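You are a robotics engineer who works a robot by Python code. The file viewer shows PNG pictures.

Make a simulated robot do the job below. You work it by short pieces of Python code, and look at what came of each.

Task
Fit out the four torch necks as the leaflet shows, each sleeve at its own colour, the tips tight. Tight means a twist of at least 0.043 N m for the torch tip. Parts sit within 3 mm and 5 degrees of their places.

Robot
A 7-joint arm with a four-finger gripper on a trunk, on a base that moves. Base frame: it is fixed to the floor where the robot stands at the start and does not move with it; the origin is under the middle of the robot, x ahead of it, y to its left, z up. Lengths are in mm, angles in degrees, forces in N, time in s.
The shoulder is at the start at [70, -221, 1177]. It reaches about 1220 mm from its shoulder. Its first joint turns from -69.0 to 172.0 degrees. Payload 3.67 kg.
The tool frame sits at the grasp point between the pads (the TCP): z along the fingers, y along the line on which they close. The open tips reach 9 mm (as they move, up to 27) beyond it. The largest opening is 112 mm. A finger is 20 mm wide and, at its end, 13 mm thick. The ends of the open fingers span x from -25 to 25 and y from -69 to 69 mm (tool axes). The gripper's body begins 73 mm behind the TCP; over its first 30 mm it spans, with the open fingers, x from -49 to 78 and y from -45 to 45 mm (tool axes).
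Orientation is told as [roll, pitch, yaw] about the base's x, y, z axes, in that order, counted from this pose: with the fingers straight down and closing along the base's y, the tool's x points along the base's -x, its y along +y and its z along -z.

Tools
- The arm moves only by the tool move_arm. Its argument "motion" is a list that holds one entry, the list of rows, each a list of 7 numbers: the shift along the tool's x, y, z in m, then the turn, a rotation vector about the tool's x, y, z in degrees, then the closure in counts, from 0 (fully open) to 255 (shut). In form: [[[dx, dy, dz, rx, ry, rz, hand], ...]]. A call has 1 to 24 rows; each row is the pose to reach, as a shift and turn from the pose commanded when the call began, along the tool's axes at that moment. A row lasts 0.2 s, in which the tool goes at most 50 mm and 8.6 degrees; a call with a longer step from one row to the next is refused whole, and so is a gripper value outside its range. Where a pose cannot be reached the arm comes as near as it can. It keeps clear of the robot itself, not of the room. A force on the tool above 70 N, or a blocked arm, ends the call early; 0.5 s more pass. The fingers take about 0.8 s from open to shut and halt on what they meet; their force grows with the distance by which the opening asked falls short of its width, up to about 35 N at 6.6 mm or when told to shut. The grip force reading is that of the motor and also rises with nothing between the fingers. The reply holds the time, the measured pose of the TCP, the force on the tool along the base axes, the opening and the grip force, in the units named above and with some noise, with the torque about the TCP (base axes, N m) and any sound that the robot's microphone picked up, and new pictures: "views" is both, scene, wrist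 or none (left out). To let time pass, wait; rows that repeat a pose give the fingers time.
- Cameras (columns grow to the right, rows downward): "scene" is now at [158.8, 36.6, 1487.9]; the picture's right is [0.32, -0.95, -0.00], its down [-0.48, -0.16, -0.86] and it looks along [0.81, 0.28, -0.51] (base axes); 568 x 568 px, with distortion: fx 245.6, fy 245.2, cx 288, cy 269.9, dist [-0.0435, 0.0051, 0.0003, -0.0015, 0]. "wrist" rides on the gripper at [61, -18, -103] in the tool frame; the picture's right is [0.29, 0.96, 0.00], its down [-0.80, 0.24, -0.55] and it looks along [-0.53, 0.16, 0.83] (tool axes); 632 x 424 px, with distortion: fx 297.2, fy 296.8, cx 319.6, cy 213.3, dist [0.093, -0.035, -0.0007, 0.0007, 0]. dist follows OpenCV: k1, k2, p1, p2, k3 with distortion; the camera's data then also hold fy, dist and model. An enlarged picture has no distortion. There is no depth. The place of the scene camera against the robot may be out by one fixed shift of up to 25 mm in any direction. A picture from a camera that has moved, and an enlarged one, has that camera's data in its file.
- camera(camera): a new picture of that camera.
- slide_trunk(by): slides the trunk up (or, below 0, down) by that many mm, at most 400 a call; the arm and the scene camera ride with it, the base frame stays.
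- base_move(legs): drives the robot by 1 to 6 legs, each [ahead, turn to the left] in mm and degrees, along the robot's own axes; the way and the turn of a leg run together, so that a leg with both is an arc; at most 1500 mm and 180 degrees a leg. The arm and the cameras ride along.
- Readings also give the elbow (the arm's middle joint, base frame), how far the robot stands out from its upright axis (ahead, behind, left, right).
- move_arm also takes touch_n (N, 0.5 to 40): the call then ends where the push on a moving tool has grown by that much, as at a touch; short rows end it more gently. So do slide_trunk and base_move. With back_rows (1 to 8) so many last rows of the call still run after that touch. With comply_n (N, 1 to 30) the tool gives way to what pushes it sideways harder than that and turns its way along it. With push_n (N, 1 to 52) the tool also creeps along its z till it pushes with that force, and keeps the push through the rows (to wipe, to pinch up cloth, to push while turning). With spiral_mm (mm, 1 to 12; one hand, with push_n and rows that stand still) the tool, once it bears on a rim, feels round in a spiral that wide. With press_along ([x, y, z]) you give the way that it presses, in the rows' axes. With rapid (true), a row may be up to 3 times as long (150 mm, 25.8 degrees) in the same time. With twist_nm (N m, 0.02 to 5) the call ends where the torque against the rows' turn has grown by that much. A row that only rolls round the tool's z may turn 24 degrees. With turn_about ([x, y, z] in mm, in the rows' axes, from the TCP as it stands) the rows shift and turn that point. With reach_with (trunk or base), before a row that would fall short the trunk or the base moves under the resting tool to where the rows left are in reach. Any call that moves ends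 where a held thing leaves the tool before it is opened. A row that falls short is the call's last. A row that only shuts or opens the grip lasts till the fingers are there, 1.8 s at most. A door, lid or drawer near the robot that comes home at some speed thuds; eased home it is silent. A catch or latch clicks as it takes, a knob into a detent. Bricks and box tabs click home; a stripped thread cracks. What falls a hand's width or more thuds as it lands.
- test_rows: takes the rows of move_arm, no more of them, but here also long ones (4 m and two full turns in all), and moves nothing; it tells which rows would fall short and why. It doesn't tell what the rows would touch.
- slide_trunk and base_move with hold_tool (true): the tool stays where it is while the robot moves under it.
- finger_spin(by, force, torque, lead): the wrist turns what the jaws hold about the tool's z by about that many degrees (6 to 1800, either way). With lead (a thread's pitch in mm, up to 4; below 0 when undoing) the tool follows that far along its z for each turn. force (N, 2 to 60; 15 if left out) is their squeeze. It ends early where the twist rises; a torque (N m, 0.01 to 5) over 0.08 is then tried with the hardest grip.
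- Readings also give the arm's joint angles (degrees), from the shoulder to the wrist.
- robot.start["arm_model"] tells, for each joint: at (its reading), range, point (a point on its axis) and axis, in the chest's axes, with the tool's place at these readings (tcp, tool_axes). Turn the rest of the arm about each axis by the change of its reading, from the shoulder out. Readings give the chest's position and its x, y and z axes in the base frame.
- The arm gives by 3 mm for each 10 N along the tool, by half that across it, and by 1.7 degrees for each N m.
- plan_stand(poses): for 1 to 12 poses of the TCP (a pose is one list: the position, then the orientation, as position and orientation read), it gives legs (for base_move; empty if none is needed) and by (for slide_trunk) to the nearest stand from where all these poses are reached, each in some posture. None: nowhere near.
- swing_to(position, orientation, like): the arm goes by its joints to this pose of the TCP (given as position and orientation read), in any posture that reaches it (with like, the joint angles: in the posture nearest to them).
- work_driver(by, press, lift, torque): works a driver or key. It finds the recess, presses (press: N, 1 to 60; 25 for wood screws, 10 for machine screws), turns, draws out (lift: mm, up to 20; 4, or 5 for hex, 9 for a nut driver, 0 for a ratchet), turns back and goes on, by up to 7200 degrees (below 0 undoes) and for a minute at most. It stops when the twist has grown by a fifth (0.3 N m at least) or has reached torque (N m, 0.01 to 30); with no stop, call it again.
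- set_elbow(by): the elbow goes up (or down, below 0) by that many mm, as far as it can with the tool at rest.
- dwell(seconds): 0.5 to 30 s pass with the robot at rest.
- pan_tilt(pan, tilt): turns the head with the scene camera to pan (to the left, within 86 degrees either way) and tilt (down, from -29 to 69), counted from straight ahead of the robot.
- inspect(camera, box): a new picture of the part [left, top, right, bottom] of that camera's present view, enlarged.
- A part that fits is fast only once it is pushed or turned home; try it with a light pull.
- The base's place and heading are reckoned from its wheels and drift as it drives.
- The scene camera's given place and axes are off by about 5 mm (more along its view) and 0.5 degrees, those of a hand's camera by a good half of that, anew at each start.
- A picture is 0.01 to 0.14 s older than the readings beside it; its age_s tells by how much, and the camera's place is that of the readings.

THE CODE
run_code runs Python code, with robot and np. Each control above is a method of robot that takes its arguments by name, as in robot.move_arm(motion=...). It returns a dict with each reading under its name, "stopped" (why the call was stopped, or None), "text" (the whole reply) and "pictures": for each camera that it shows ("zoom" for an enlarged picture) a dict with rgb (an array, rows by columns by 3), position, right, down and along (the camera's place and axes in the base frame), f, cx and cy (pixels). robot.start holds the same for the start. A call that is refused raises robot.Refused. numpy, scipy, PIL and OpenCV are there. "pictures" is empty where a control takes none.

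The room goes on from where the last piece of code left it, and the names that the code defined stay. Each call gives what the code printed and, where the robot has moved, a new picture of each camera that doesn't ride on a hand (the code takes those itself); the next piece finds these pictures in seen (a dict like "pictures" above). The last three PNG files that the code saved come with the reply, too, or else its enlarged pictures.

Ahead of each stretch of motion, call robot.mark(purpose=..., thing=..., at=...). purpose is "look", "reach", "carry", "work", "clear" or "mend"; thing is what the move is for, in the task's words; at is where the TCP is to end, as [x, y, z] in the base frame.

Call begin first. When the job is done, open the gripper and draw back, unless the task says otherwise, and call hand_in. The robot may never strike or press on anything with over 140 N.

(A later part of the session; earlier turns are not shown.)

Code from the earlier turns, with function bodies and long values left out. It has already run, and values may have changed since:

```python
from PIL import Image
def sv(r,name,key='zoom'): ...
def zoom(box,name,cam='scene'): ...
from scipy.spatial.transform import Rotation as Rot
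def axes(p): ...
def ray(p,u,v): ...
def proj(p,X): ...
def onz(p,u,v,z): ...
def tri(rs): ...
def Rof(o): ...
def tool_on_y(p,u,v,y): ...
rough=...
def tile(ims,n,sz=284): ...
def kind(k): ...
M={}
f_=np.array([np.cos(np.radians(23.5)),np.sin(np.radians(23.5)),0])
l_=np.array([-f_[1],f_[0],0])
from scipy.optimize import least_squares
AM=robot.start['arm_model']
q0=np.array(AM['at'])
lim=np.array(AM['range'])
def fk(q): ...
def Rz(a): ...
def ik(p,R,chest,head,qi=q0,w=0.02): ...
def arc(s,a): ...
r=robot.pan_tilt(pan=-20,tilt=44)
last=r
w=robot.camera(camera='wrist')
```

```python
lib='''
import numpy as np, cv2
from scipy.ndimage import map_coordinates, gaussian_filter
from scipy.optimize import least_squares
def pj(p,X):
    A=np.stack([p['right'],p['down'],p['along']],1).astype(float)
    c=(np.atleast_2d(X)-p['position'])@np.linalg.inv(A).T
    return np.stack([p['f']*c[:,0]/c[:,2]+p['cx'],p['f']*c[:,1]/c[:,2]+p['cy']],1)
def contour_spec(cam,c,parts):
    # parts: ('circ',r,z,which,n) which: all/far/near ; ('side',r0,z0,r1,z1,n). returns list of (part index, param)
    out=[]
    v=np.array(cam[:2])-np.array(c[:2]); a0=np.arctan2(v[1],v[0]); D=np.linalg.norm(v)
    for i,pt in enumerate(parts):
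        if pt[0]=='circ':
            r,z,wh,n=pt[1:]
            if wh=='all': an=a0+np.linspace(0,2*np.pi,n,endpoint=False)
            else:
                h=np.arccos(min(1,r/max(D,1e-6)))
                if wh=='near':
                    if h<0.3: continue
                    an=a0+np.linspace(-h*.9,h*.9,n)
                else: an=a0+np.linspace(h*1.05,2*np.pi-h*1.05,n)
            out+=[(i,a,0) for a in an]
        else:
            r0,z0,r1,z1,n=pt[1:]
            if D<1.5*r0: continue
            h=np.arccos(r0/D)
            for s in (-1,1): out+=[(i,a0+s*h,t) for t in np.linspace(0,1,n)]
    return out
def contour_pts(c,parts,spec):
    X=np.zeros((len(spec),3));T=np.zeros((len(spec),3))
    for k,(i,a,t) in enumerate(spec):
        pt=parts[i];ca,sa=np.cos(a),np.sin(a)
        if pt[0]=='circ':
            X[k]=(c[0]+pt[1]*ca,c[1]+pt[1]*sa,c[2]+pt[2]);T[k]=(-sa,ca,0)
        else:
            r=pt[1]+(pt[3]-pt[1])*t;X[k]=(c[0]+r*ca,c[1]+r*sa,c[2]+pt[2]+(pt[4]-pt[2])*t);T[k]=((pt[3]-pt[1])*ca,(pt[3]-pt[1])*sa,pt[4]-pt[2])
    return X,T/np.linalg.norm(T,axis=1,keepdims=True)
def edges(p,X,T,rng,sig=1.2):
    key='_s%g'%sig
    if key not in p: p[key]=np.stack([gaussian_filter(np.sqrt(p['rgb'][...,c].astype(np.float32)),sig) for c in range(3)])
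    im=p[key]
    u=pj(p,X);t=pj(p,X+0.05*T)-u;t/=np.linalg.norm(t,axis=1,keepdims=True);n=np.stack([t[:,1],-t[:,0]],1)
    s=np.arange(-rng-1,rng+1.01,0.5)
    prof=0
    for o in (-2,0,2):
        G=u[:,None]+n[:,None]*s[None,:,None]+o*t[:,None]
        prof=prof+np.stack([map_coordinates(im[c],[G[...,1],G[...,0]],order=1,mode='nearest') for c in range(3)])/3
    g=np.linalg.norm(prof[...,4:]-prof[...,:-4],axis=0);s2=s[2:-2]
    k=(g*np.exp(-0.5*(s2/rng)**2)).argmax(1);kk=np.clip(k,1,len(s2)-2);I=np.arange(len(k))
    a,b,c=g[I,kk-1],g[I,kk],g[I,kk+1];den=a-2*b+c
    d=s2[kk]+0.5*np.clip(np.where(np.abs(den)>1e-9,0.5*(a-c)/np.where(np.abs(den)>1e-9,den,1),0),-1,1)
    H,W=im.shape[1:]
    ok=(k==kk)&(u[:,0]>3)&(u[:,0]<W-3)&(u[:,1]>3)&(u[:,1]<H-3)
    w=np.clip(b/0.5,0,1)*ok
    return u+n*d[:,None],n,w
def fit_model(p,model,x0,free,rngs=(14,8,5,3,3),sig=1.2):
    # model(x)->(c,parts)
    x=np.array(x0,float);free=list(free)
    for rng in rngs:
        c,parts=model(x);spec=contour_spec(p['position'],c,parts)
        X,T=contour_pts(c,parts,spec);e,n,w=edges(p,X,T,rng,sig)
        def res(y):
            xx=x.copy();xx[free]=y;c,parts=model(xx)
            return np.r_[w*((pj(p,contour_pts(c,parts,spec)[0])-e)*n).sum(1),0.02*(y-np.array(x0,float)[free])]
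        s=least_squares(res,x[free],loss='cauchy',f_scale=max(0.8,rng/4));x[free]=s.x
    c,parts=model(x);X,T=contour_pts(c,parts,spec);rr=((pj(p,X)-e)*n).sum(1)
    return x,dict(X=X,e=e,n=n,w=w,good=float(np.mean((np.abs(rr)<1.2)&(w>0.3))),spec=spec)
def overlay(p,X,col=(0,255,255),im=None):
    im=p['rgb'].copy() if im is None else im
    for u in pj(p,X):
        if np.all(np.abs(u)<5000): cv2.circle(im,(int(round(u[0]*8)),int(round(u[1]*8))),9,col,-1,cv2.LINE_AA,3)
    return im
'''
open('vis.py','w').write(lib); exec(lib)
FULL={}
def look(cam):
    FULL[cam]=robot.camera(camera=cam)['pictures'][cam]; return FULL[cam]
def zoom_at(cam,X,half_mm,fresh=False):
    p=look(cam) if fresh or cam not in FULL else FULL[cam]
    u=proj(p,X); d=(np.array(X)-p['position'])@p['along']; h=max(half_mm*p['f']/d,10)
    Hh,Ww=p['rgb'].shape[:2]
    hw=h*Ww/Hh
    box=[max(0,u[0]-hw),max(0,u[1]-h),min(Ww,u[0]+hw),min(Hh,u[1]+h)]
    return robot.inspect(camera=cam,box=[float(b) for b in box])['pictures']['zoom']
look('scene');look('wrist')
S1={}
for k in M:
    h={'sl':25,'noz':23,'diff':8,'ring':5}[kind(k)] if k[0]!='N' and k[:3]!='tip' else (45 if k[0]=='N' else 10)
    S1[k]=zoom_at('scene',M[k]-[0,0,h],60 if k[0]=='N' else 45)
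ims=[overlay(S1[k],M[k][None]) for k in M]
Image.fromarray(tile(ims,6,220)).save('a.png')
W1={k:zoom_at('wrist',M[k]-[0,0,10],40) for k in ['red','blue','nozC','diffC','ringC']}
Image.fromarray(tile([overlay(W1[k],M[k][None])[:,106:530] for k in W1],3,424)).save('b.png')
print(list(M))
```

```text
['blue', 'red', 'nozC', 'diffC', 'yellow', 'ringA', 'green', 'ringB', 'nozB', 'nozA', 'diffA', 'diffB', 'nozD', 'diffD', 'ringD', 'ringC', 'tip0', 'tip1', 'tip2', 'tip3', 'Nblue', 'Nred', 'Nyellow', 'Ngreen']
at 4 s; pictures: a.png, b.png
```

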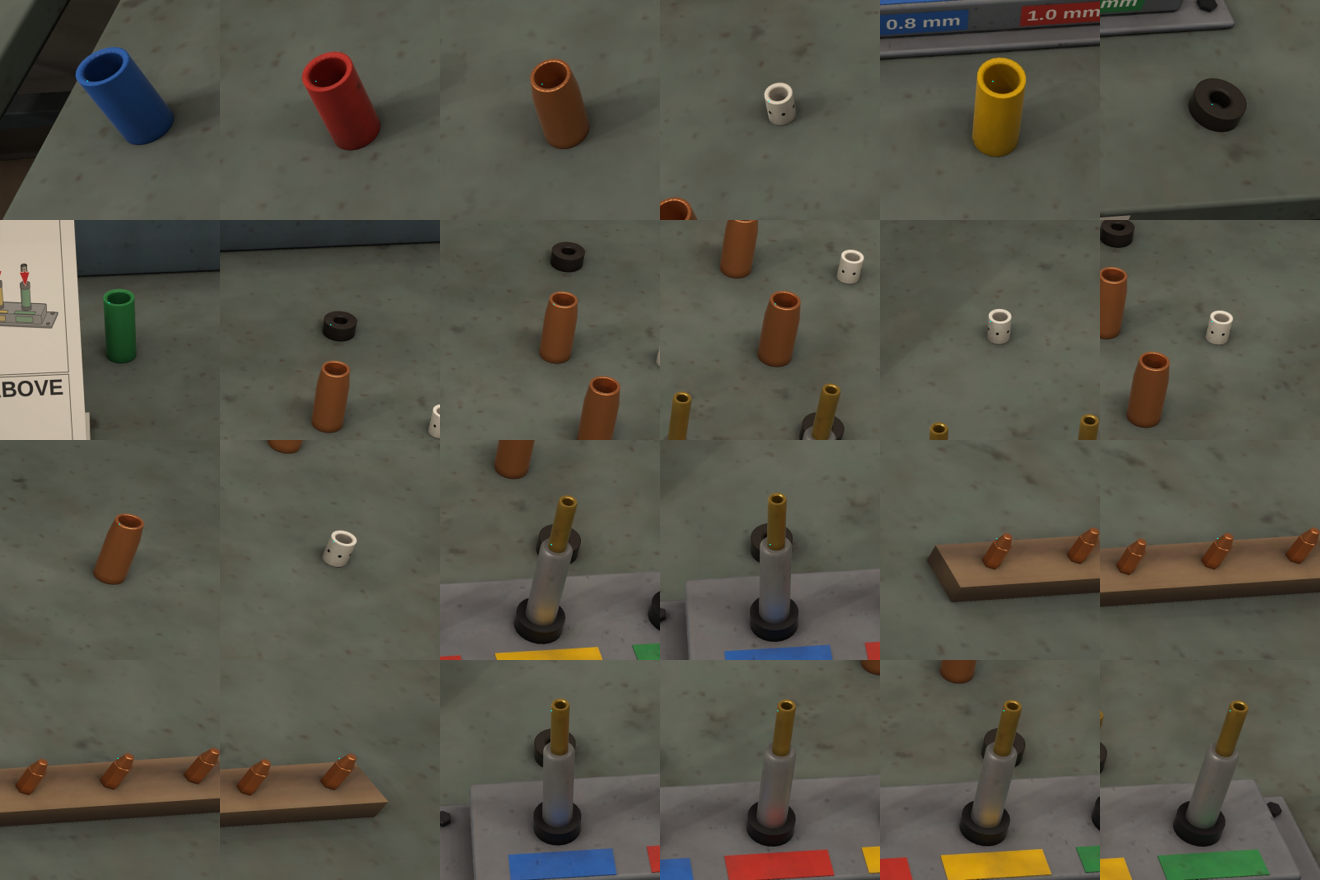

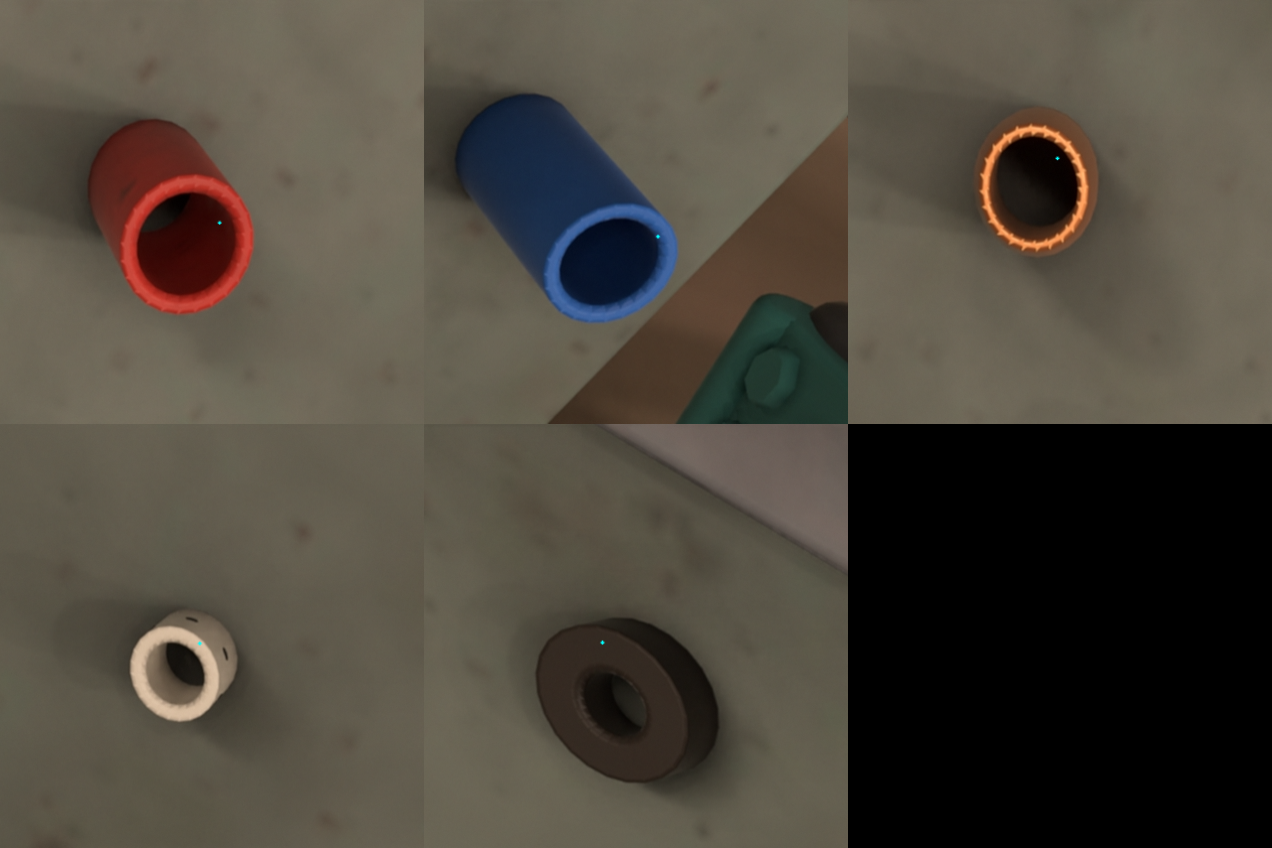

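```python
lib2='''
def coarse(p,model,x0,mm=14,sig=2.5):
    key='_g%g'%sig
    if key not in p:
        im=np.sqrt(p['rgb'].astype(np.float32))
        p[key]=(np.stack([gaussian_filter(im[...,c],sig,order=(0,1)) for c in range(3)],-1),np.stack([gaussian_filter(im[...,c],sig,order=(1,0)) for c in range(3)],-1))
    gx,gy=p[key];H,W=gx.shape[:2]
    x=np.array(x0,float);c,parts=model(x);spec=contour_spec(p['position'],c,parts);X,T=contour_pts(c,parts,spec)
    u=pj(p,X);t=pj(p,X+0.05*T)-u;t/=np.linalg.norm(t,axis=1,keepdims=True);n=np.stack([t[:,1],-t[:,0]],1)
    pxmm=p['f']/((np.array(c)-p['position'])@p['along']);st=max(0.15,2.0/pxmm)
    g=np.arange(-mm,mm+1e-6,st)
    if len(g)>110: g=np.linspace(-mm,mm,110)
    best=(-1,0,0)
    for dx in g:
        D=np.stack([np.full_like(g,dx),g,0*g],1)
        U=np.rint(pj(p,(X[None]+D[:,None]).reshape(-1,3))).astype(int).reshape(len(g),len(X),2)
        ok=(U[...,0]>=0)&(U[...,0]<W)&(U[...,1]>=0)&(U[...,1]<H)
        a=np.clip(U[...,0],0,W-1);b=np.clip(U[...,1],0,H-1)
        v=np.linalg.norm(gx[b,a]*n[None,:,0,None]+gy[b,a]*n[None,:,1,None],axis=-1)
        sc=(np.sqrt(v)*ok).mean(1);j=sc.argmax()
        if sc[j]>best[0]: best=(sc[j],dx,g[j])
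    x[0]+=best[1];x[1]+=best[2];return x
def m_tube(x):  # x,y,ztop,ro,ri,h
    return x[:3],[('circ',x[3],0,'far',24),('circ',x[4],0,'all',36),('side',x[3],-0.1*x[5],x[3],-0.9*x[5],12),('circ',x[3],-x[5],'near',14)]
def m_noz(x):  # x,y,ztop,ro,ri,h,rt,htaper
    return x[:3],[('circ',x[6],0,'far',20),('circ',x[4],0,'all',36),('side',x[3],-x[7]-2,x[3],-0.93*x[5],12),('circ',x[3],-x[5],'near',14)]
def m_neck(x): # x,y,ztop, rb, rh, hb, rg, hg, rc, hc
    return x[:3],[('circ',x[3],-0.3,'far',14),('circ',x[4],0,'all',16),('side',x[3],-3,x[3],-x[5]+4,14),('side',x[6],-x[5]-5,x[6],-x[7]+4,12),('circ',x[8],-x[7]-x[9],'near',12),('side',x[8],-x[7]-1,x[8],-x[7]-x[9]+1,4),('circ',x[6],-x[7],'near',8),('circ',x[3],-x[5],'near',6)]
'''
open('vis.py','a').write(lib2); exec(lib2)
ZT=866
D0={'sl':[13,9.7,50],'ring':[14,5.6,11],'diff':[8,5.6,17],'noz':[12,7.5,46,9.5,15]}
MOD={'sl':m_tube,'ring':m_tube,'diff':m_tube,'noz':m_noz}
def fit_part(p,k,xy,free=(0,1),mm=14,ztop=None,rngs=(8,5,3,3)):
    kd=kind(k); x0=np.r_[xy[:2],ZT+D0[kd][2] if ztop is None else ztop,D0[kd]]
    if mm: x0=coarse(p,MOD[kd],x0,mm)
    return fit_model(p,MOD[kd],x0,free,rngs=rngs)
ims=[];F1={}
for k in rough:
    if k in('ringC','ringD'): continue
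    x,i=fit_part(S1[k],k,M[k]+[3,-5,0],free=(0,1,3,4,5)); F1[k]=x; print(k,x,round(i['good'],2)); ims.append(overlay(S1[k],i['X'])[120:450,120:450])
Image.fromarray(tile(ims,5,280)).save('a.png')
ims=[];FW={}
for k in W1:
    x,i=fit_part(W1[k],k,M[k]+[3,-5,0],free=(0,1,3,4,5)); FW[k]=x; print('W',k,x,round(i['good'],2)); ims.append(overlay(W1[k],i['X'])[:,106:530])
    if k in F1: print('   tri',tri([ray(S1[k],*pj(S1[k],F1[k][:3])[0]),ray(W1[k],*pj(W1[k],x[:3])[0])]))
Image.fromarray(tile(ims,3,424)).save('b.png')
```

```text
blue [537.46 695.21 916.    12.19   8.99  52.38] 0.78
red [586.33 524.11 916.    12.21   9.03  52.46] 0.83
nozC [613.79 409.82 912.    11.67   8.02  49.74   9.5   15.  ] 0.8
diffC [722.89 407.99 883.     8.09   5.35  18.14] 0.95
yellow [691.79 192.27 916.    12.27   9.06  52.51] 0.84
ringA [790.61 -35.83 877.    13.17   5.21  11.22] 0.87
green [1118.86  461.09  916.     12.03    8.77   52.32] 0.82
ringB [1211.3   218.27  877.     13.01    5.02   10.95] 1.0
nozB [1095.09  203.97  912.     11.49    7.79   49.2     9.5    15.  ] 0.94
nozA [1008.03  159.31  912.     11.56    7.81   49.35    9.5    15.  ] 0.91
diffA [1007.47  290.1   883.      8.02    5.25   18.18] 0.88
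diffB [1110.07  123.75  883.      7.99    5.21   18.28] 0.86
nozD [1212.34  -39.42  912.     11.52    7.77   49.08    9.5    15.  ] 0.9
diffD [1084.44  -74.35  883.      8.02    5.24   18.32] 0.83
W red [586.1  525.88 916.    12.14   8.99  52.34] 0.99
   tri (array([586.55, 525.62, 914.82]), [0.72880313384874, 0.7288031338484])
W blue [536.98 695.4  916.    12.03   8.93  51.85] 0.8
   tri (array([537.16, 694.8 , 916.61]), [0.17713321994449766, 0.17713321994444675])
W nozC [613.49 411.98 912.    11.75   8.1   49.83   9.5   15.  ] 0.85
   tri (array([614.19, 411.39, 910.16]), [0.8730641228902052, 0.873064122890213])
W diffC [722.91 411.7  883.     7.97   5.32  18.18] 0.97
   tri (array([725.18, 410.96, 878.35]), [1.2315985179459796, 1.2315985179461437])
W ringC [857.76 296.95 877.    13.5    5.52   9.9 ] 0.66
at 4 s; pictures: a.png, b.png
```

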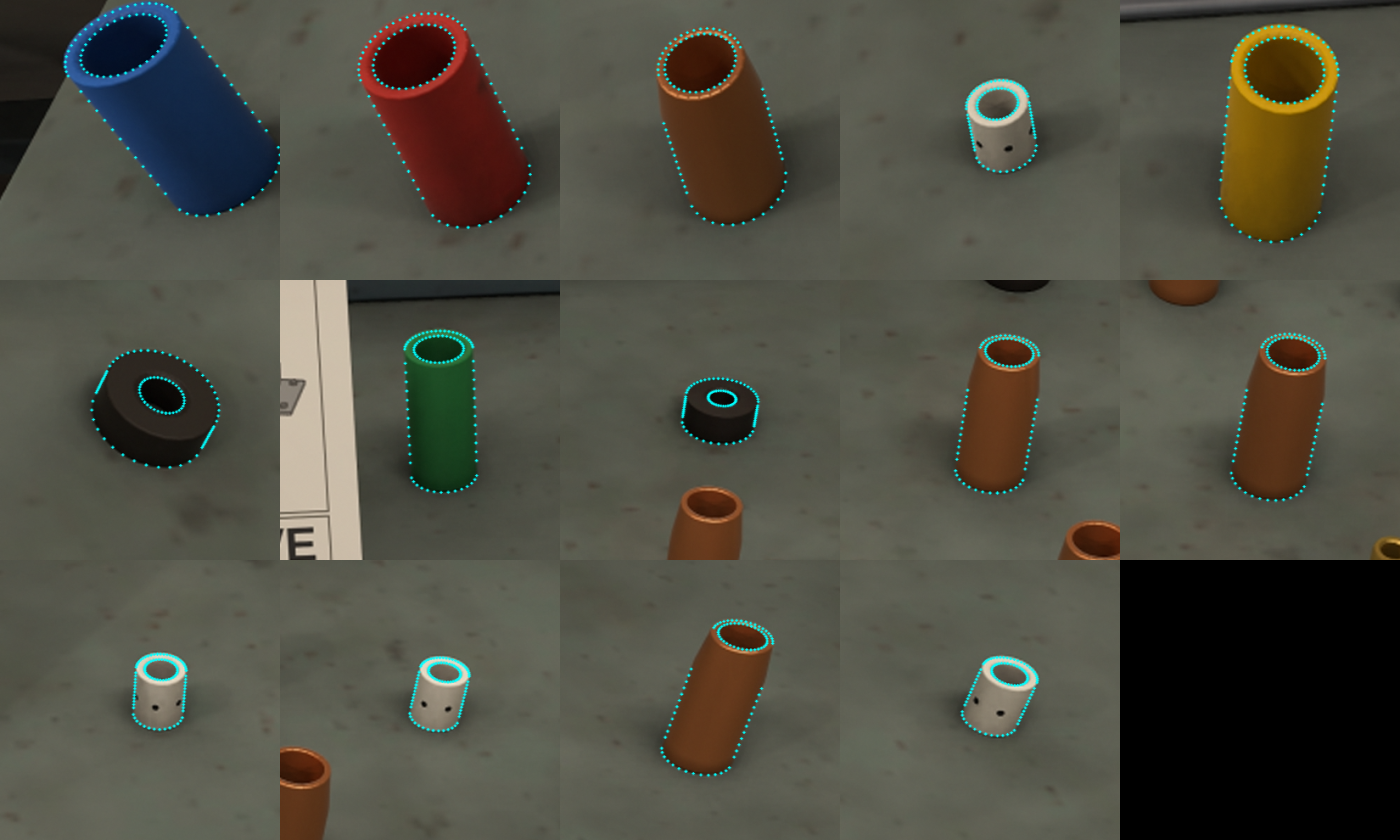

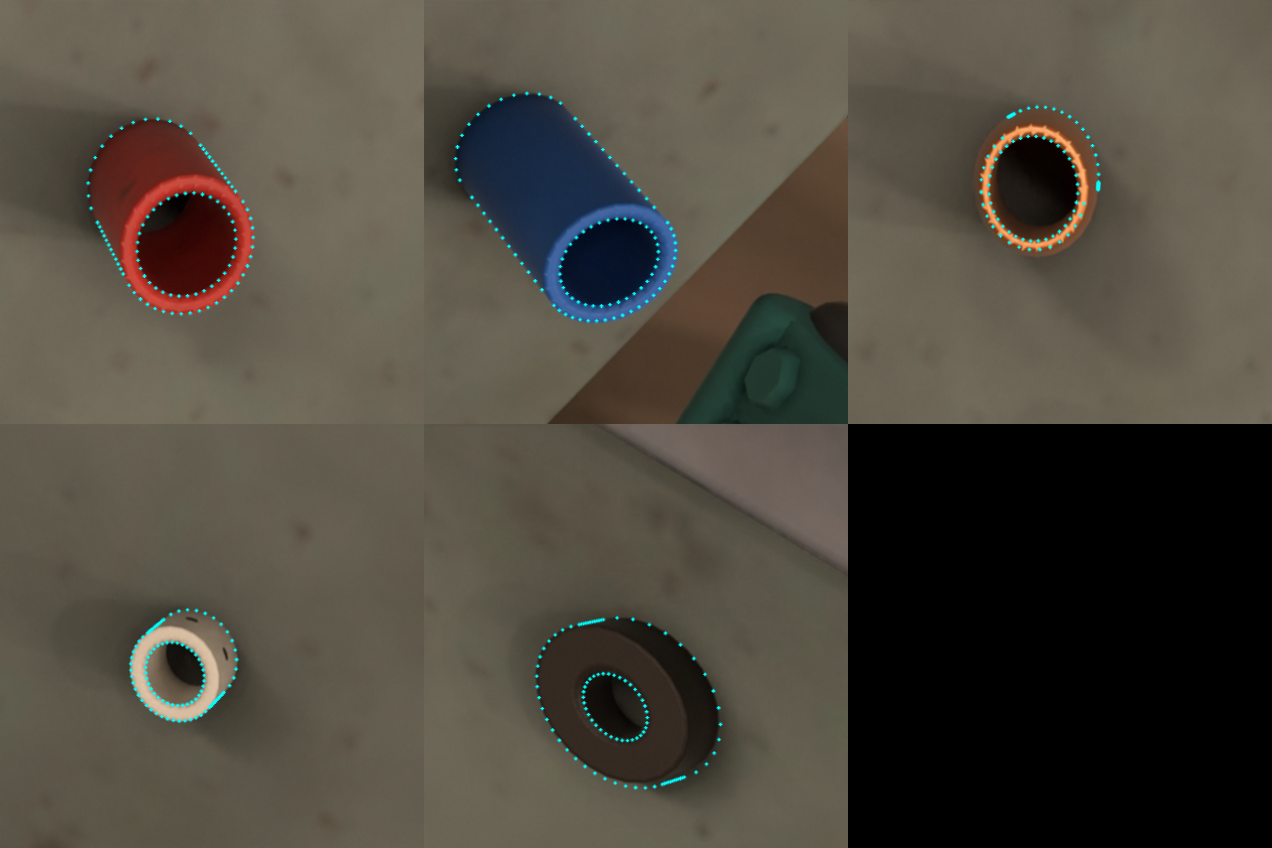

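```python
ims=[]
NK=['Nblue','Nred','Nyellow','Ngreen']
DN=[5,3,36,8.5,88,13,10]
for k in NK:
    x0=np.r_[M[k][:2]+[6,-4],993,DN]
    x0=coarse(S1[k],m_neck,x0,8)
    x,i=fit_model(S1[k],m_neck,x0,(0,1,3,4,5,6,7,8,9),rngs=(12,8,5,3,3)); F1[k]=x; print(k,x,i['good']); ims.append(overlay(S1[k],i['X'])[:,134:434])
Image.fromarray(np.hstack(ims)).save('a.png')
t=zoom_at('scene',M['tip0']+[6,-6,-12],20); 
Image.fromarray(t['rgb']).save('b.png'); print(t['f']/((M['tip0']-t['position'])@t['along']))
z=zoom([0,0,40,40],'d.png')
look('scene')
t2=zoom_at('scene',np.array([1000,0,0])*0+f_*948+l_*285+[0,0,965],22); 
u=(181,243)
z=zoom([u[0]-14,u[1]-12,u[0]+14,u[1]+16],'c.png')
import os; os.remove('d.png')
```

```text
Nblue [775.36 263.26 993.     4.77   2.79  33.24   8.63  87.78  13.64  10.12] 0.853448275862069
Nred [806.9  190.98 993.     4.75   2.79  33.2    8.65  87.66  13.74   9.91] 0.8879310344827587
Nyellow [838.51 118.62 993.     4.87   2.7   33.     8.6   87.53  13.72   9.86] 0.75
Ngreen [870.16  46.26 993.     4.74   2.74  33.15   8.65  87.54  14.     9.51] 0.8620689655172413
4.73391325101642
at 4 s; pictures: a.png, b.png, c.png
```

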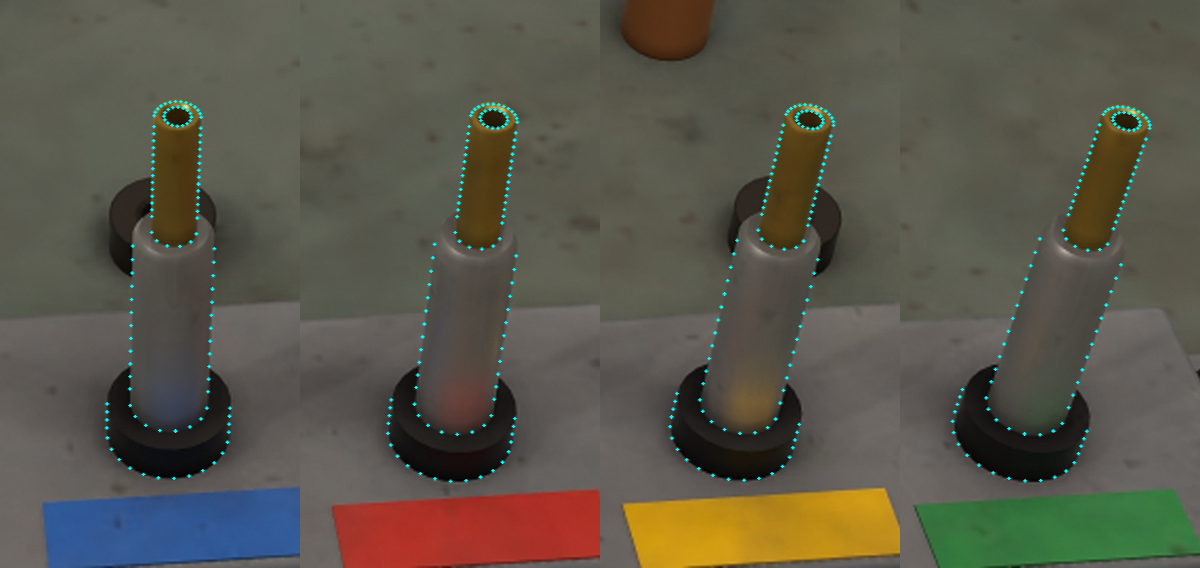

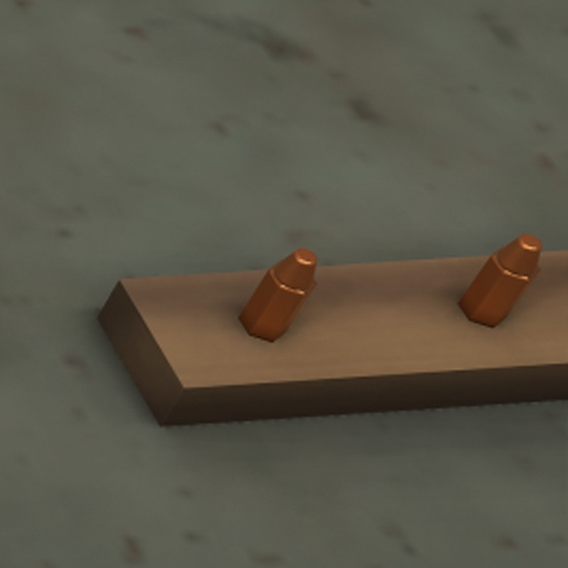

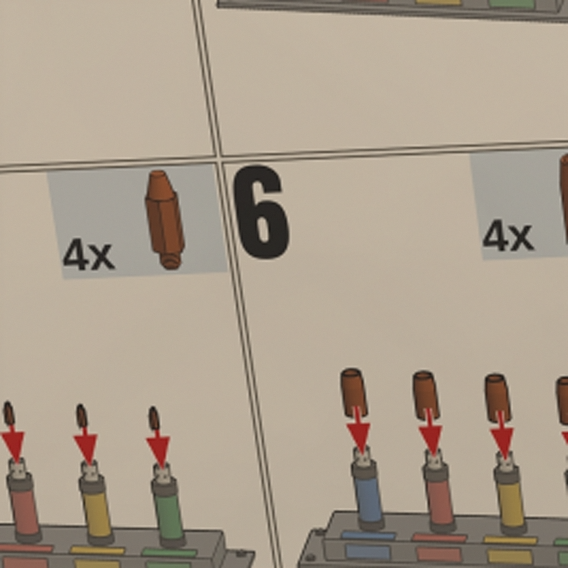

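```python
lib3='''
class St: pass
st=St(); st.hand=0; st.log=[]
def upd(r,show=True):
    st.r=r; st.p=np.array(r['position'],float); st.o=np.array(r['orientation'],float); st.R=Rof(st.o); FULL.clear()
    st.log.append({k:v for k,v in r.items() if k!='pictures'})
    if show:
        known=('t:','position','orientation','force:','ft_torque','grip_width','finger_force','joint angles','elbow','trunk travel','robot x','stands out','chest','head pan')
        extra=[l for l in r['text'].split('\\n') if not l.startswith(known)]
        print('t',r['t'],'p',r['position'],'o',r['orientation'],'F',r['force'],'T',r['ft_torque'],'w',r['grip_width'],'ff',r['finger_force'],'q',np.round(r['joint angles']).astype(int),'stop',r['stopped'],*extra)
    return r
def cnt(w): return float(np.clip(round(255*(1-w/112.)),0,255))
def row(p,R,h,p0=None,R0_=None):
    p0=st.p if p0 is None else p0; R0_=st.R if R0_ is None else R0_
    return [*map(float,R0_.T@(np.array(p)-p0)/1000),*map(float,Rot.from_matrix(R0_.T@R).as_rotvec(degrees=True)),float(h)]
def plan(wps,vmax=47,blend=40,ramp=1.5,endslow=None):
    # wps: (xyz, orientation (yaw or rpy), hand or None)
    Pts=[np.r_[st.p,st.o,st.hand]]
    for p,o,h in wps:
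        o=np.array([0,0,o],float) if np.isscalar(o) else np.array(o,float)
        if len(Pts)==1: Pts[0][5]+=360*round((o[2]-Pts[0][5])/360)
        Pts.append(np.r_[p,o,Pts[-1][6] if h is None else h])
    bl=[blend]*len(Pts) if np.isscalar(blend) else [0]+list(blend)+[0]
    C=[Pts[0]]
    def line(a,b): 
        for t in np.linspace(0,1,60)[1:]: C.append(a+(b-a)*t)
    for i in range(1,len(Pts)-1):
        a,b,c=Pts[i-1:i+2];la=np.linalg.norm((b-a)[:3])+1e-9;lc=np.linalg.norm((c-b)[:3])+1e-9
        s=b+(a-b)*min(bl[i]/la,0.5 if i>1 else 0.9);e=b+(c-b)*min(bl[i]/lc,0.5 if i<len(Pts)-2 else 0.9)
        line(C[-1],s)
        for t in np.linspace(0,1,30)[1:]: C.append((1-t)**2*s+2*t*(1-t)*b+t*t*e)
    line(C[-1],Pts[-1]);C=np.array(C);d=np.diff(C,axis=0)
    cost=np.maximum(np.maximum(np.linalg.norm(d[:,:3],axis=1)/vmax,np.linalg.norm(d[:,3:6],axis=1)/8.2),np.abs(d[:,6])/70)+1e-9
    S=np.r_[0,np.cumsum(cost)];L=S[-1]
    n=max(1,int(np.ceil(L)))
    while True:
        k=np.arange(n)+0.5;v=np.minimum(1,np.minimum(k/ramp,(n-k)/(endslow or ramp)))
        if v.sum()>=L: break
        n+=1
    s=np.cumsum(v)/v.sum()*L
    return np.stack([np.interp(s,S,C[:,j]) for j in range(7)],1)
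def run(Q,test=False,show=True,**kw):
    p0,R0_=st.p.copy(),st.R.copy()
    n=len(Q);parts=int(np.ceil(n/24));sz=int(np.ceil(n/parts))
    for i in range(0,n,sz):
        ch=Q[i:i+sz];rows=[row(q[:3],Rof(q[3:6]),round(q[6]),p0,R0_) for q in ch]
        if test: print(robot.test_rows(motion=[rows])['text']); return
        r=upd(robot.move_arm(motion=[rows],**kw),show); st.hand=round(ch[-1][6])
        if r['stopped']: break
        p0,R0_=ch[-1][:3],Rof(ch[-1][3:6])
    return r
def go(wps,vmax=47,blend=40,test=False,endslow=None,**kw): return run(plan(wps,vmax,blend,endslow=endslow),test,**kw)
def grip(h,n=1,**kw):
    r=upd(robot.move_arm(motion=[[[0,0,0,0,0,0,float(h)]]*n],**kw)); st.hand=h; return r
def mark(purpose,thing,at): robot.mark(purpose=purpose,thing=thing,at=[round(float(a),1) for a in at])
'''
open('mot.py','w').write(lib3); exec(lib3)
upd(last)
D0={'sl':[12.1,9.0,52.3],'ring':[13.1,5.2,11],'diff':[8,5.3,18.2],'noz':[11.6,7.9,49.5,9.5,15]}
DN=[4.77,2.78,33.2,8.63,87.6,13.7,10]
ZT=862.5
POS={}
for k in F1:
    o,d=ray(S1[k],*pj(S1[k],F1[k][:3])[0]); z=993 if k[0]=='N' else ZT+D0[kind(k)][2]
    POS[k]=o+d*(z-o[2])/d[2]
POS['red'][:2]=[586.3,525.8]
YAW=23.6
tgt=np.r_[POS['red'][:2],985]
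Q=plan([(tgt+[0,0,70],YAW,cnt(60)),(tgt,YAW,cnt(56))],blend=60); print(Q); run(Q,test=True)
```

```text
t 3.9 p [627.7, 456.7, 1245.4] o [0.0, 0.1, 39.1] F [-0.5, -0.1, 0.6] T [0.0, 0.0, -0.01] w 112.0 ff 0.0 q [165   0  29 107  -9 -60  32] stop None
[[ 624.95  461.3  1232.73    0.      0.09   38.07    7.85]
 [ 616.68  475.09 1194.72    0.      0.07   34.97   31.41]
 [ 608.42  488.89 1156.71    0.      0.05   31.88   54.97]
 [ 600.15  502.68 1118.7     0.      0.03   28.79   78.52]
 [ 592.71  515.11 1080.08    0.      0.02   26.    100.37]
 [ 588.03  522.91 1039.86    0.      0.     24.25  116.37]
 [ 586.31  525.78  998.76    0.      0.     23.6   126.01]
 [ 586.3   525.8   985.      0.      0.     23.6   128.  ]]
every row is in reach
at 4 s; pictures: scene
```

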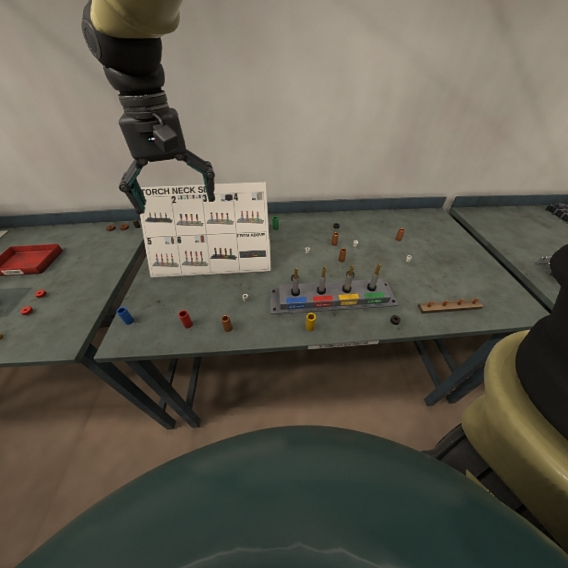

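```python
OBS=[]  # (cam, name, pic pose, ray in camera axes, z used, apparent scale)
def addobs(cam,k,p,x):
    A=axes(p); c=np.linalg.inv(A)@(x[:3]-p['position'])
    OBS.append(dict(cam=cam,k=k,pos=np.array(p['position'],float),A=A,c=c,t=st.r['t'],P=st.p.copy(),R=st.R.copy(),x=np.array(x)))
for k in F1: addobs('scene',k,S1[k],F1[k])
for k in ['red','blue','nozC','diffC']: addobs('wrist',k,W1[k],FW[k])
mark('reach','red sleeve',np.r_[POS['red'][:2],917])
run(Q)
w=look('wrist'); Image.fromarray(w['rgb']).save('a.png')
p=zoom_at('wrist',POS['red']-[0,0,22],38)
x,i=fit_part(p,'red',POS['red'],free=(0,1,2),mm=6,rngs=(14,8,5,3,3)); print(x,i['good'])
Image.fromarray(overlay(p,i['X'])).save('b.png')
```

```text
t 6.2 p [586.0, 524.9, 982.9] o [-0.1, 0.0, 23.5] F [0.1, 0.0, -1.1] T [-0.03, -0.03, -0.02] w 55.6 ff 0.6 q [147 -14  28 110  -8 -35  52] stop None joints allow a turn about the tool's z of: [0.0, -270.0]
[583.51 530.22 910.65  12.1    9.    52.3 ] 0.9183673469387755
at 6 s; pictures: scene, a.png, b.png
```

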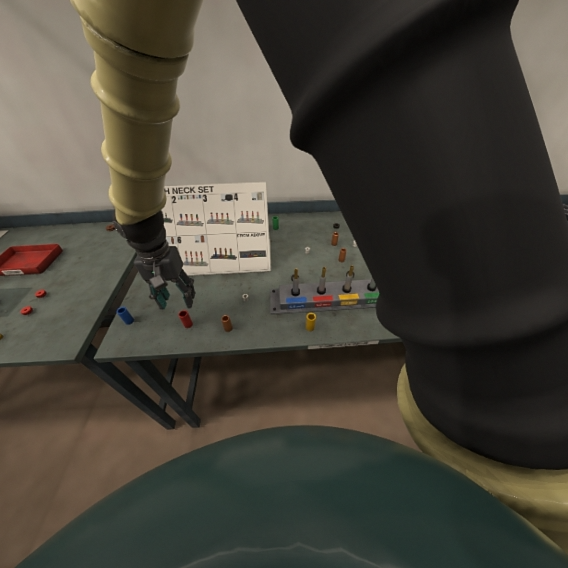

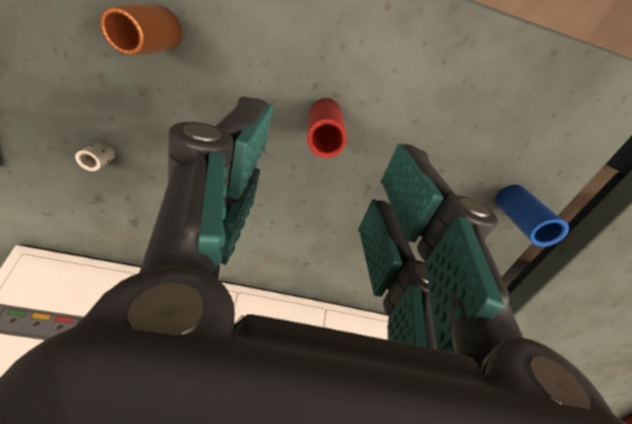

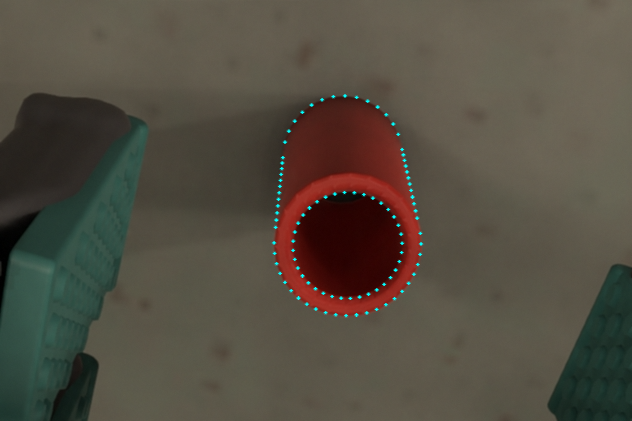

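```python
addobs('wrist','red',p,x)
ims=[]
for k,h in [('nozC',38),('diffC',25),('blue',40)]:
    pp=zoom_at('wrist',POS[k]-[0,0,D0[kind(k)][2]/2],h)
    x,i=fit_part(pp,k,POS[k],free=(0,1,2),mm=8,rngs=(14,8,5,3,3)); print(k,x[:3],POS[k],i['good']); ims.append(overlay(pp,i['X'])); addobs('wrist',k,pp,x)
Image.fromarray(np.vstack([cv2.resize(i,(474,316)) for i in ims])).save('a.png')
CAL={'wrist':np.zeros(6),'scene':np.zeros(6)}
def hgt(k): return None if k[0]=='N' else (D0[kind(k)][2] if k[:3]!='tip' else None)
def BA(obs,verbose=True,extra=None):
    names=sorted({o['k'] for o in obs}); idx={k:i for i,k in enumerate(names)}
    x0=np.r_[CAL['wrist'],CAL['scene'],ZT,np.concatenate([POS[k] for k in names])]
    def res(x,det=False):
        out=[];X=x[13:].reshape(-1,3);Rc={'wrist':Rot.from_rotvec(x[3:6],degrees=True).as_matrix(),'scene':Rot.from_rotvec(x[9:12],degrees=True).as_matrix()};tc={'wrist':x[0:3],'scene':x[6:9]}
        dd=[]
        for o in obs:
            c=Rc[o['cam']].T@(np.linalg.inv(o['A'])@(X[idx[o['k']]]-o['pos'])-tc[o['cam']])
            e=(c[:2]/c[2]-o['c'][:2]/o['c'][2])*c[2]; s=np.hypot(0.15,0.0006*c[2]); out+=list(e/s); dd.append(e)
        for k in names:
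            if hgt(k): out.append((X[idx[k],2]-x[12]-hgt(k))/0.4)
        nk=[k for k in names if k[0]=='N']
        if nk: out+=list((X[[idx[k] for k in nk],2]-X[[idx[k] for k in nk],2].mean())/0.05); out.append((X[idx[nk[0]],2]-x[12]-131)/4)
        out+=list(x[0:3]/3)+list(x[3:6]/0.3)+list(x[6:9]/8)+list(x[9:12]/0.5)
        if extra: out+=list(extra(x,X,idx))
        return dd if det else np.array(out)
    s=least_squares(res,x0,loss='soft_l1',f_scale=2);x=s.x
    C=np.linalg.inv(s.jac.T@s.jac);sd=np.sqrt(np.diag(C))
    if verbose:
        print('wrist',x[:6],'sd',sd[:6]);print('scene',x[6:12]);print('ZT',x[12].round(2),sd[12].round(2),'cost',s.cost.round(1))
        if verbose>1:
            for o,e in zip(obs,res(x,True)): 
                if o['cam']=='wrist' or np.abs(e).max()>0.3: print(o['cam'],o['k'],o['t'],e)
    return x,{k:x[13+3*i:16+3*i] for k,i in idx.items()},{k:sd[13+3*i:16+3*i] for k,i in idx.items()}
xb,PB,SB=BA(OBS,2)
for k in ['red','blue','nozC','diffC','Nred']: print(k,PB[k],SB[k])
```

```text
nozC [611.56 415.78 905.02] [613.79 409.82 912.  ] 0.6702127659574468
diffC [720.15 416.53 877.33] [724.54 409.11 880.7 ] 0.7755102040816326
blue [534.07 702.33 907.89] [537.96 696.46 914.8 ] 0.7551020408163265
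wrist [-1.14  4.49  2.32 -0.24  0.16  0.21] sd [2.46 2.85 2.89 0.16 0.16 0.24]
scene [-0.71  1.38  0.49  0.12 -0.31 -0.07]
ZT 853.8 3.39 cost 3.8
wrist red 3.9 [-0.16 -0.03]
wrist blue 3.9 [0.17 0.06]
wrist nozC 3.9 [ 0.17 -0.04]
wrist diffC 3.9 [-0.02  0.1 ]
wrist red 6.2 [ 0.11 -0.01]
wrist nozC 6.2 [-0.08  0.06]
wrist diffC 6.2 [-0.01 -0.07]
wrist blue 6.2 [-0.09 -0.03]
red [589.5  535.03 906.21] [2.39 2.11 3.4 ]
blue [539.01 710.   906.19] [2.56 2.16 3.38]
nozC [617.05 418.33 903.1 ] [2.48 2.16 3.38]
diffC [729.44 418.08 871.98] [2.5  2.18 3.41]
Nred [814.45 196.58 984.8 ] [5.53 2.62 5.24]
at 6 s; pictures: a.png
```

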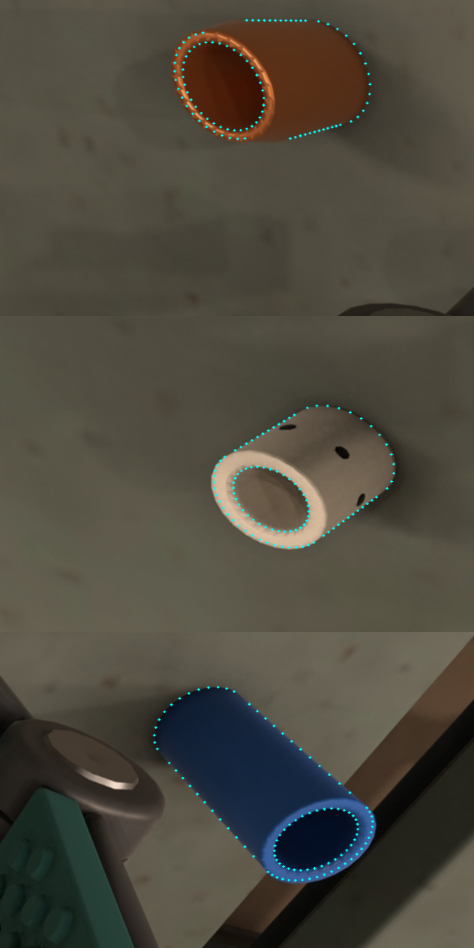

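```python
FZ=[robot.inspect(camera='wrist',box=b)['pictures']['zoom'] for b in ([170,85,350,205],[335,130,515,250],[165,160,345,280])]
for n,p in zip('abc',FZ):
    im=p['rgb'].copy()
    im=(255*(im/255.)**0.7).astype(np.uint8)
    Image.fromarray(cv2.resize(im,None,fx=2,fy=2,interpolation=cv2.INTER_CUBIC)).save(n+'.png')
print(st.R.T@(FZ[0]['position']-st.p)); print(st.R.T@axes(FZ[0])*100)
```

```text
[  59.92  -16.87 -106.07]
[[ 28.99 -79.66 -53.04]
 [ 95.71  24.05  16.18]
 [ -0.13 -55.46  83.21]]
at 6 s; pictures: a.png, b.png, c.png
```

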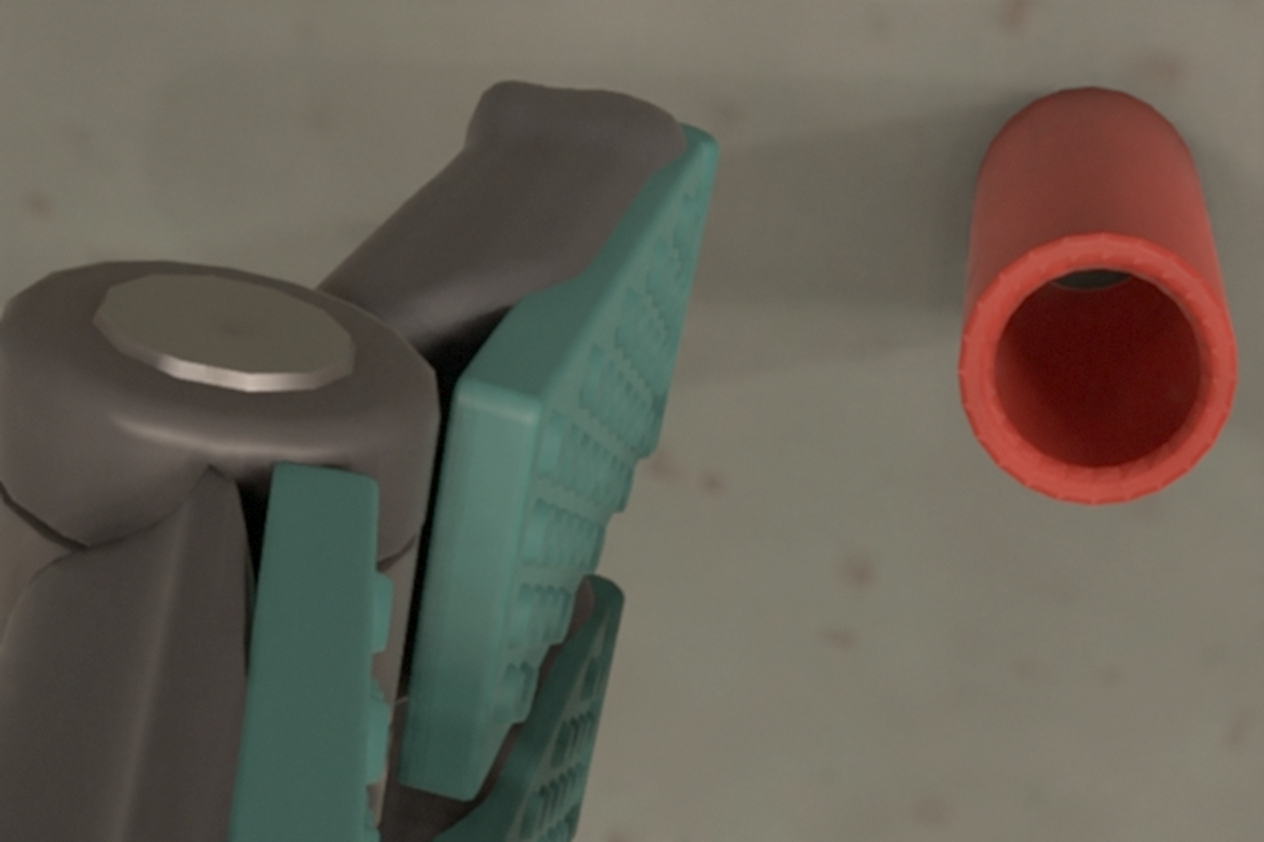

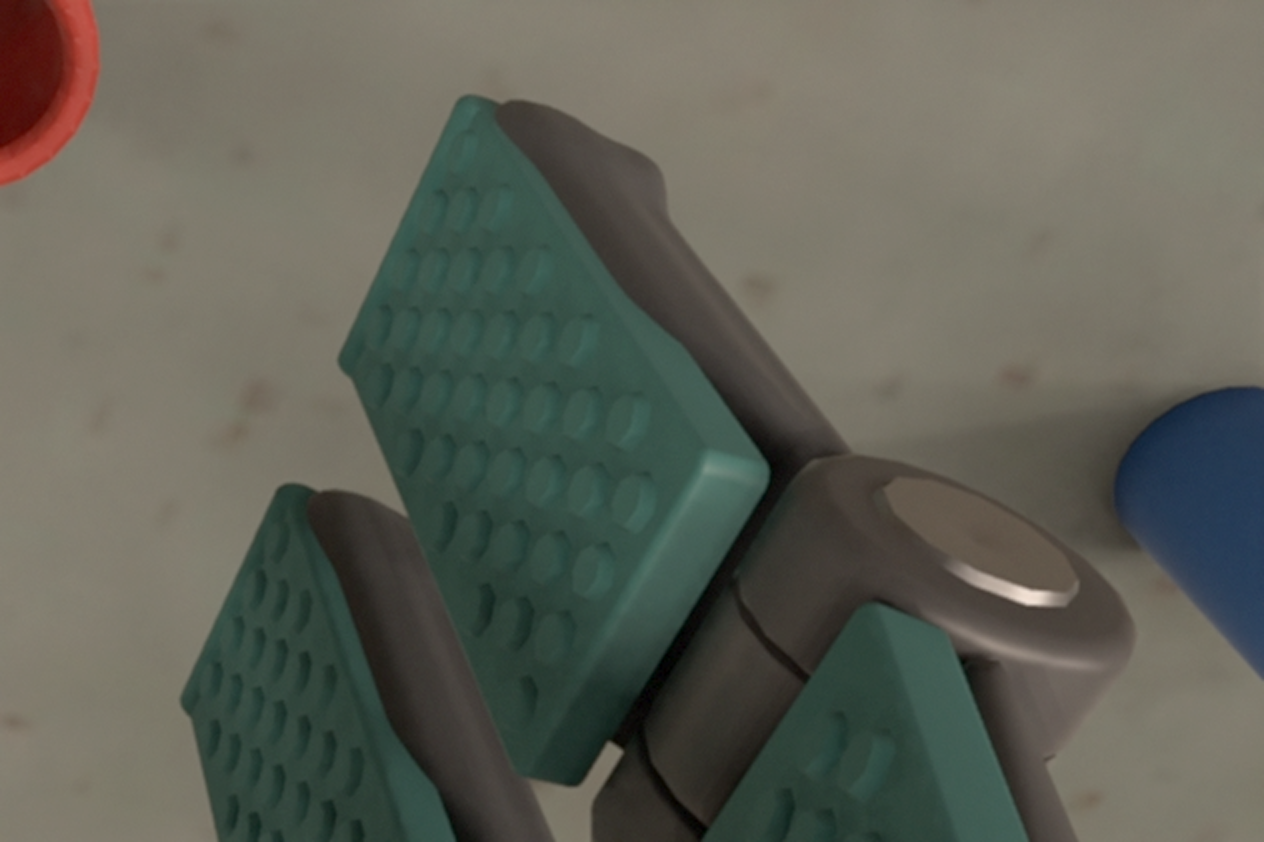

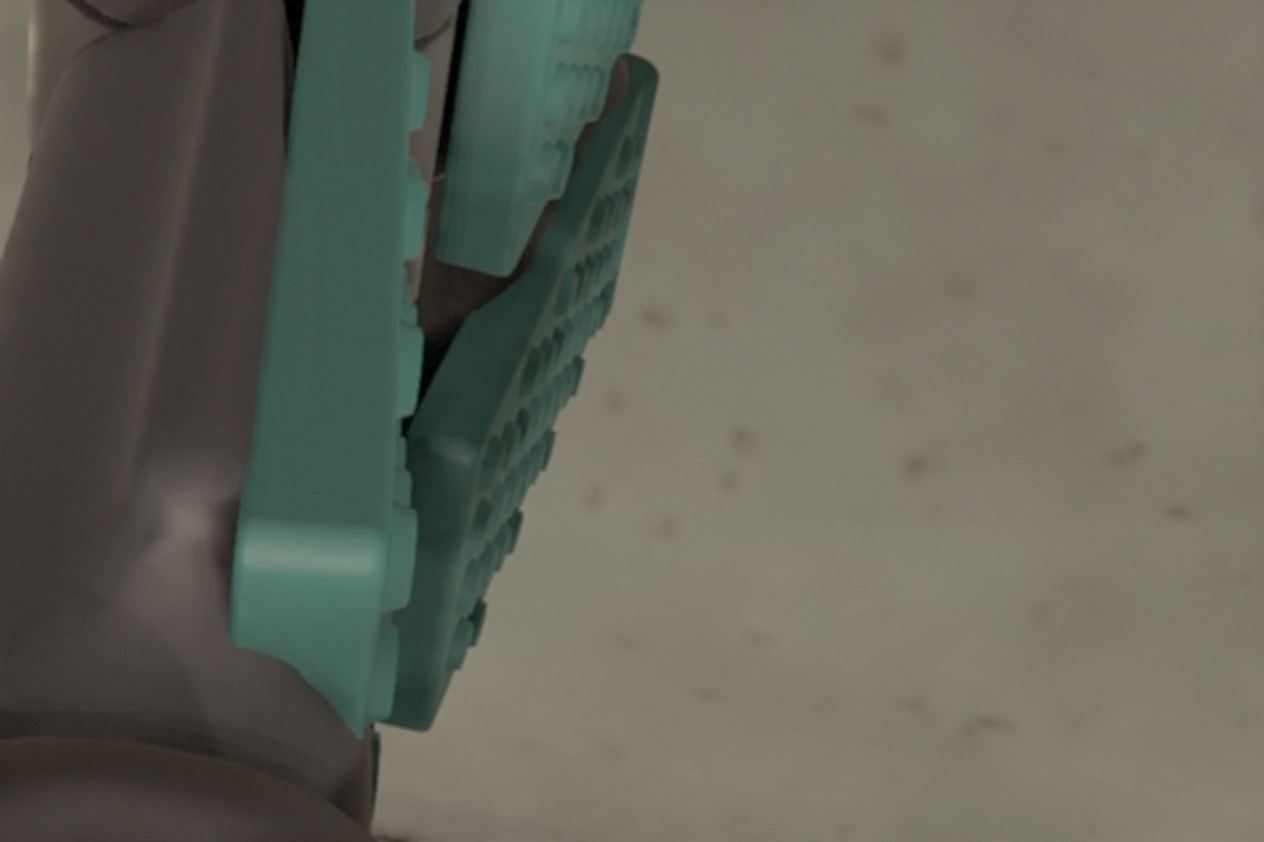

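```python
for o in OBS:
    if o['cam']=='wrist': print(o['k'],o['t'],o['pos'],o['P'],o['R'].T@(o['pos']-o['P']),(o['R'].T@o['A'])[:,2]*100)
print(w['position'],FZ[0]['position'],look('wrist')['position'])
print(st.r['text'])
t,Rr,_=fk(np.array(st.r['joint angles'])); A=np.array(st.r['chest axes']).T; print(A@t+st.r['chest position'])
for r in [robot.start,last]:
    t,Rr,_=fk(np.array(r['joint angles'])); A=np.array(r['chest axes']).T; print(A@t+r['chest position'],r['position'])
```

```text
red 3.9 [ 591.9  403.6 1348.6] [ 627.7  456.7 1245.4] [  61.45  -18.63 -103.09] [-53.25  15.87  83.15]
blue 3.9 [ 591.9  403.6 1348.6] [ 627.7  456.7 1245.4] [  61.45  -18.63 -103.09] [-53.25  15.87  83.15]
nozC 3.9 [ 591.9  403.6 1348.6] [ 627.7  456.7 1245.4] [  61.45  -18.63 -103.09] [-53.25  15.87  83.15]
diffC 3.9 [ 591.9  403.6 1348.6] [ 627.7  456.7 1245.4] [  61.45  -18.63 -103.09] [-53.25  15.87  83.15]
red 6.2 [ 537.7  485.7 1089. ] [586.  524.9 982.9] [  59.92  -16.87 -106.07] [-53.04  16.18  83.21]
nozC 6.2 [ 537.7  485.7 1089. ] [586.  524.9 982.9] [  59.92  -16.87 -106.07] [-53.04  16.18  83.21]
diffC 6.2 [ 537.7  485.7 1089. ] [586.  524.9 982.9] [  59.92  -16.87 -106.07] [-53.04  16.18  83.21]
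blue 6.2 [ 537.7  485.7 1089. ] [586.  524.9 982.9] [  59.92  -16.87 -106.07] [-53.04  16.18  83.21]
[ 537.7  485.7 1089. ] [ 537.7  485.7 1089. ] [ 537.7  485.7 1089. ]
t: 6.2
position: [586.0, 524.9, 982.9]
orientation: [-0.1, 0.0, 23.5]
force: [0.1, 0.0, -1.1]
ft_torque: [-0.03, -0.03, -0.02]
grip_width: 55.6
finger_force: 0.6
joint angles: [146.9, -14.1, 27.8, 110.0, -7.5, -34.9, 52.3]
elbow: [508.2, 230.7, 1580.1]
joints allow a turn about the tool's z of: [0.0, -270.0]
trunk travel left (down, up): [-625.0, 215.0]
robot x, y, heading: [170.7, 60.0, 39.2]
stands out: [687.0, 280.0, 300.0, 303.0]
chest position: [169.5, 59.6, 1178.3]
chest axes: [[0.7763, 0.6303, 0.0001], [-0.6303, 0.7763, -0.0002], [-0.0002, 0.0, 1.0]]
head pan, tilt: [-20.0, 43.9]
[584.68 525.08 984.79]
[ 604.23   21.78 1243.96] [605.1, 20.7, 1245.1]
[ 626.57  455.77 1245.76] [627.7, 456.7, 1245.4]
at 6 s; pictures: none, as the robot has not moved
```

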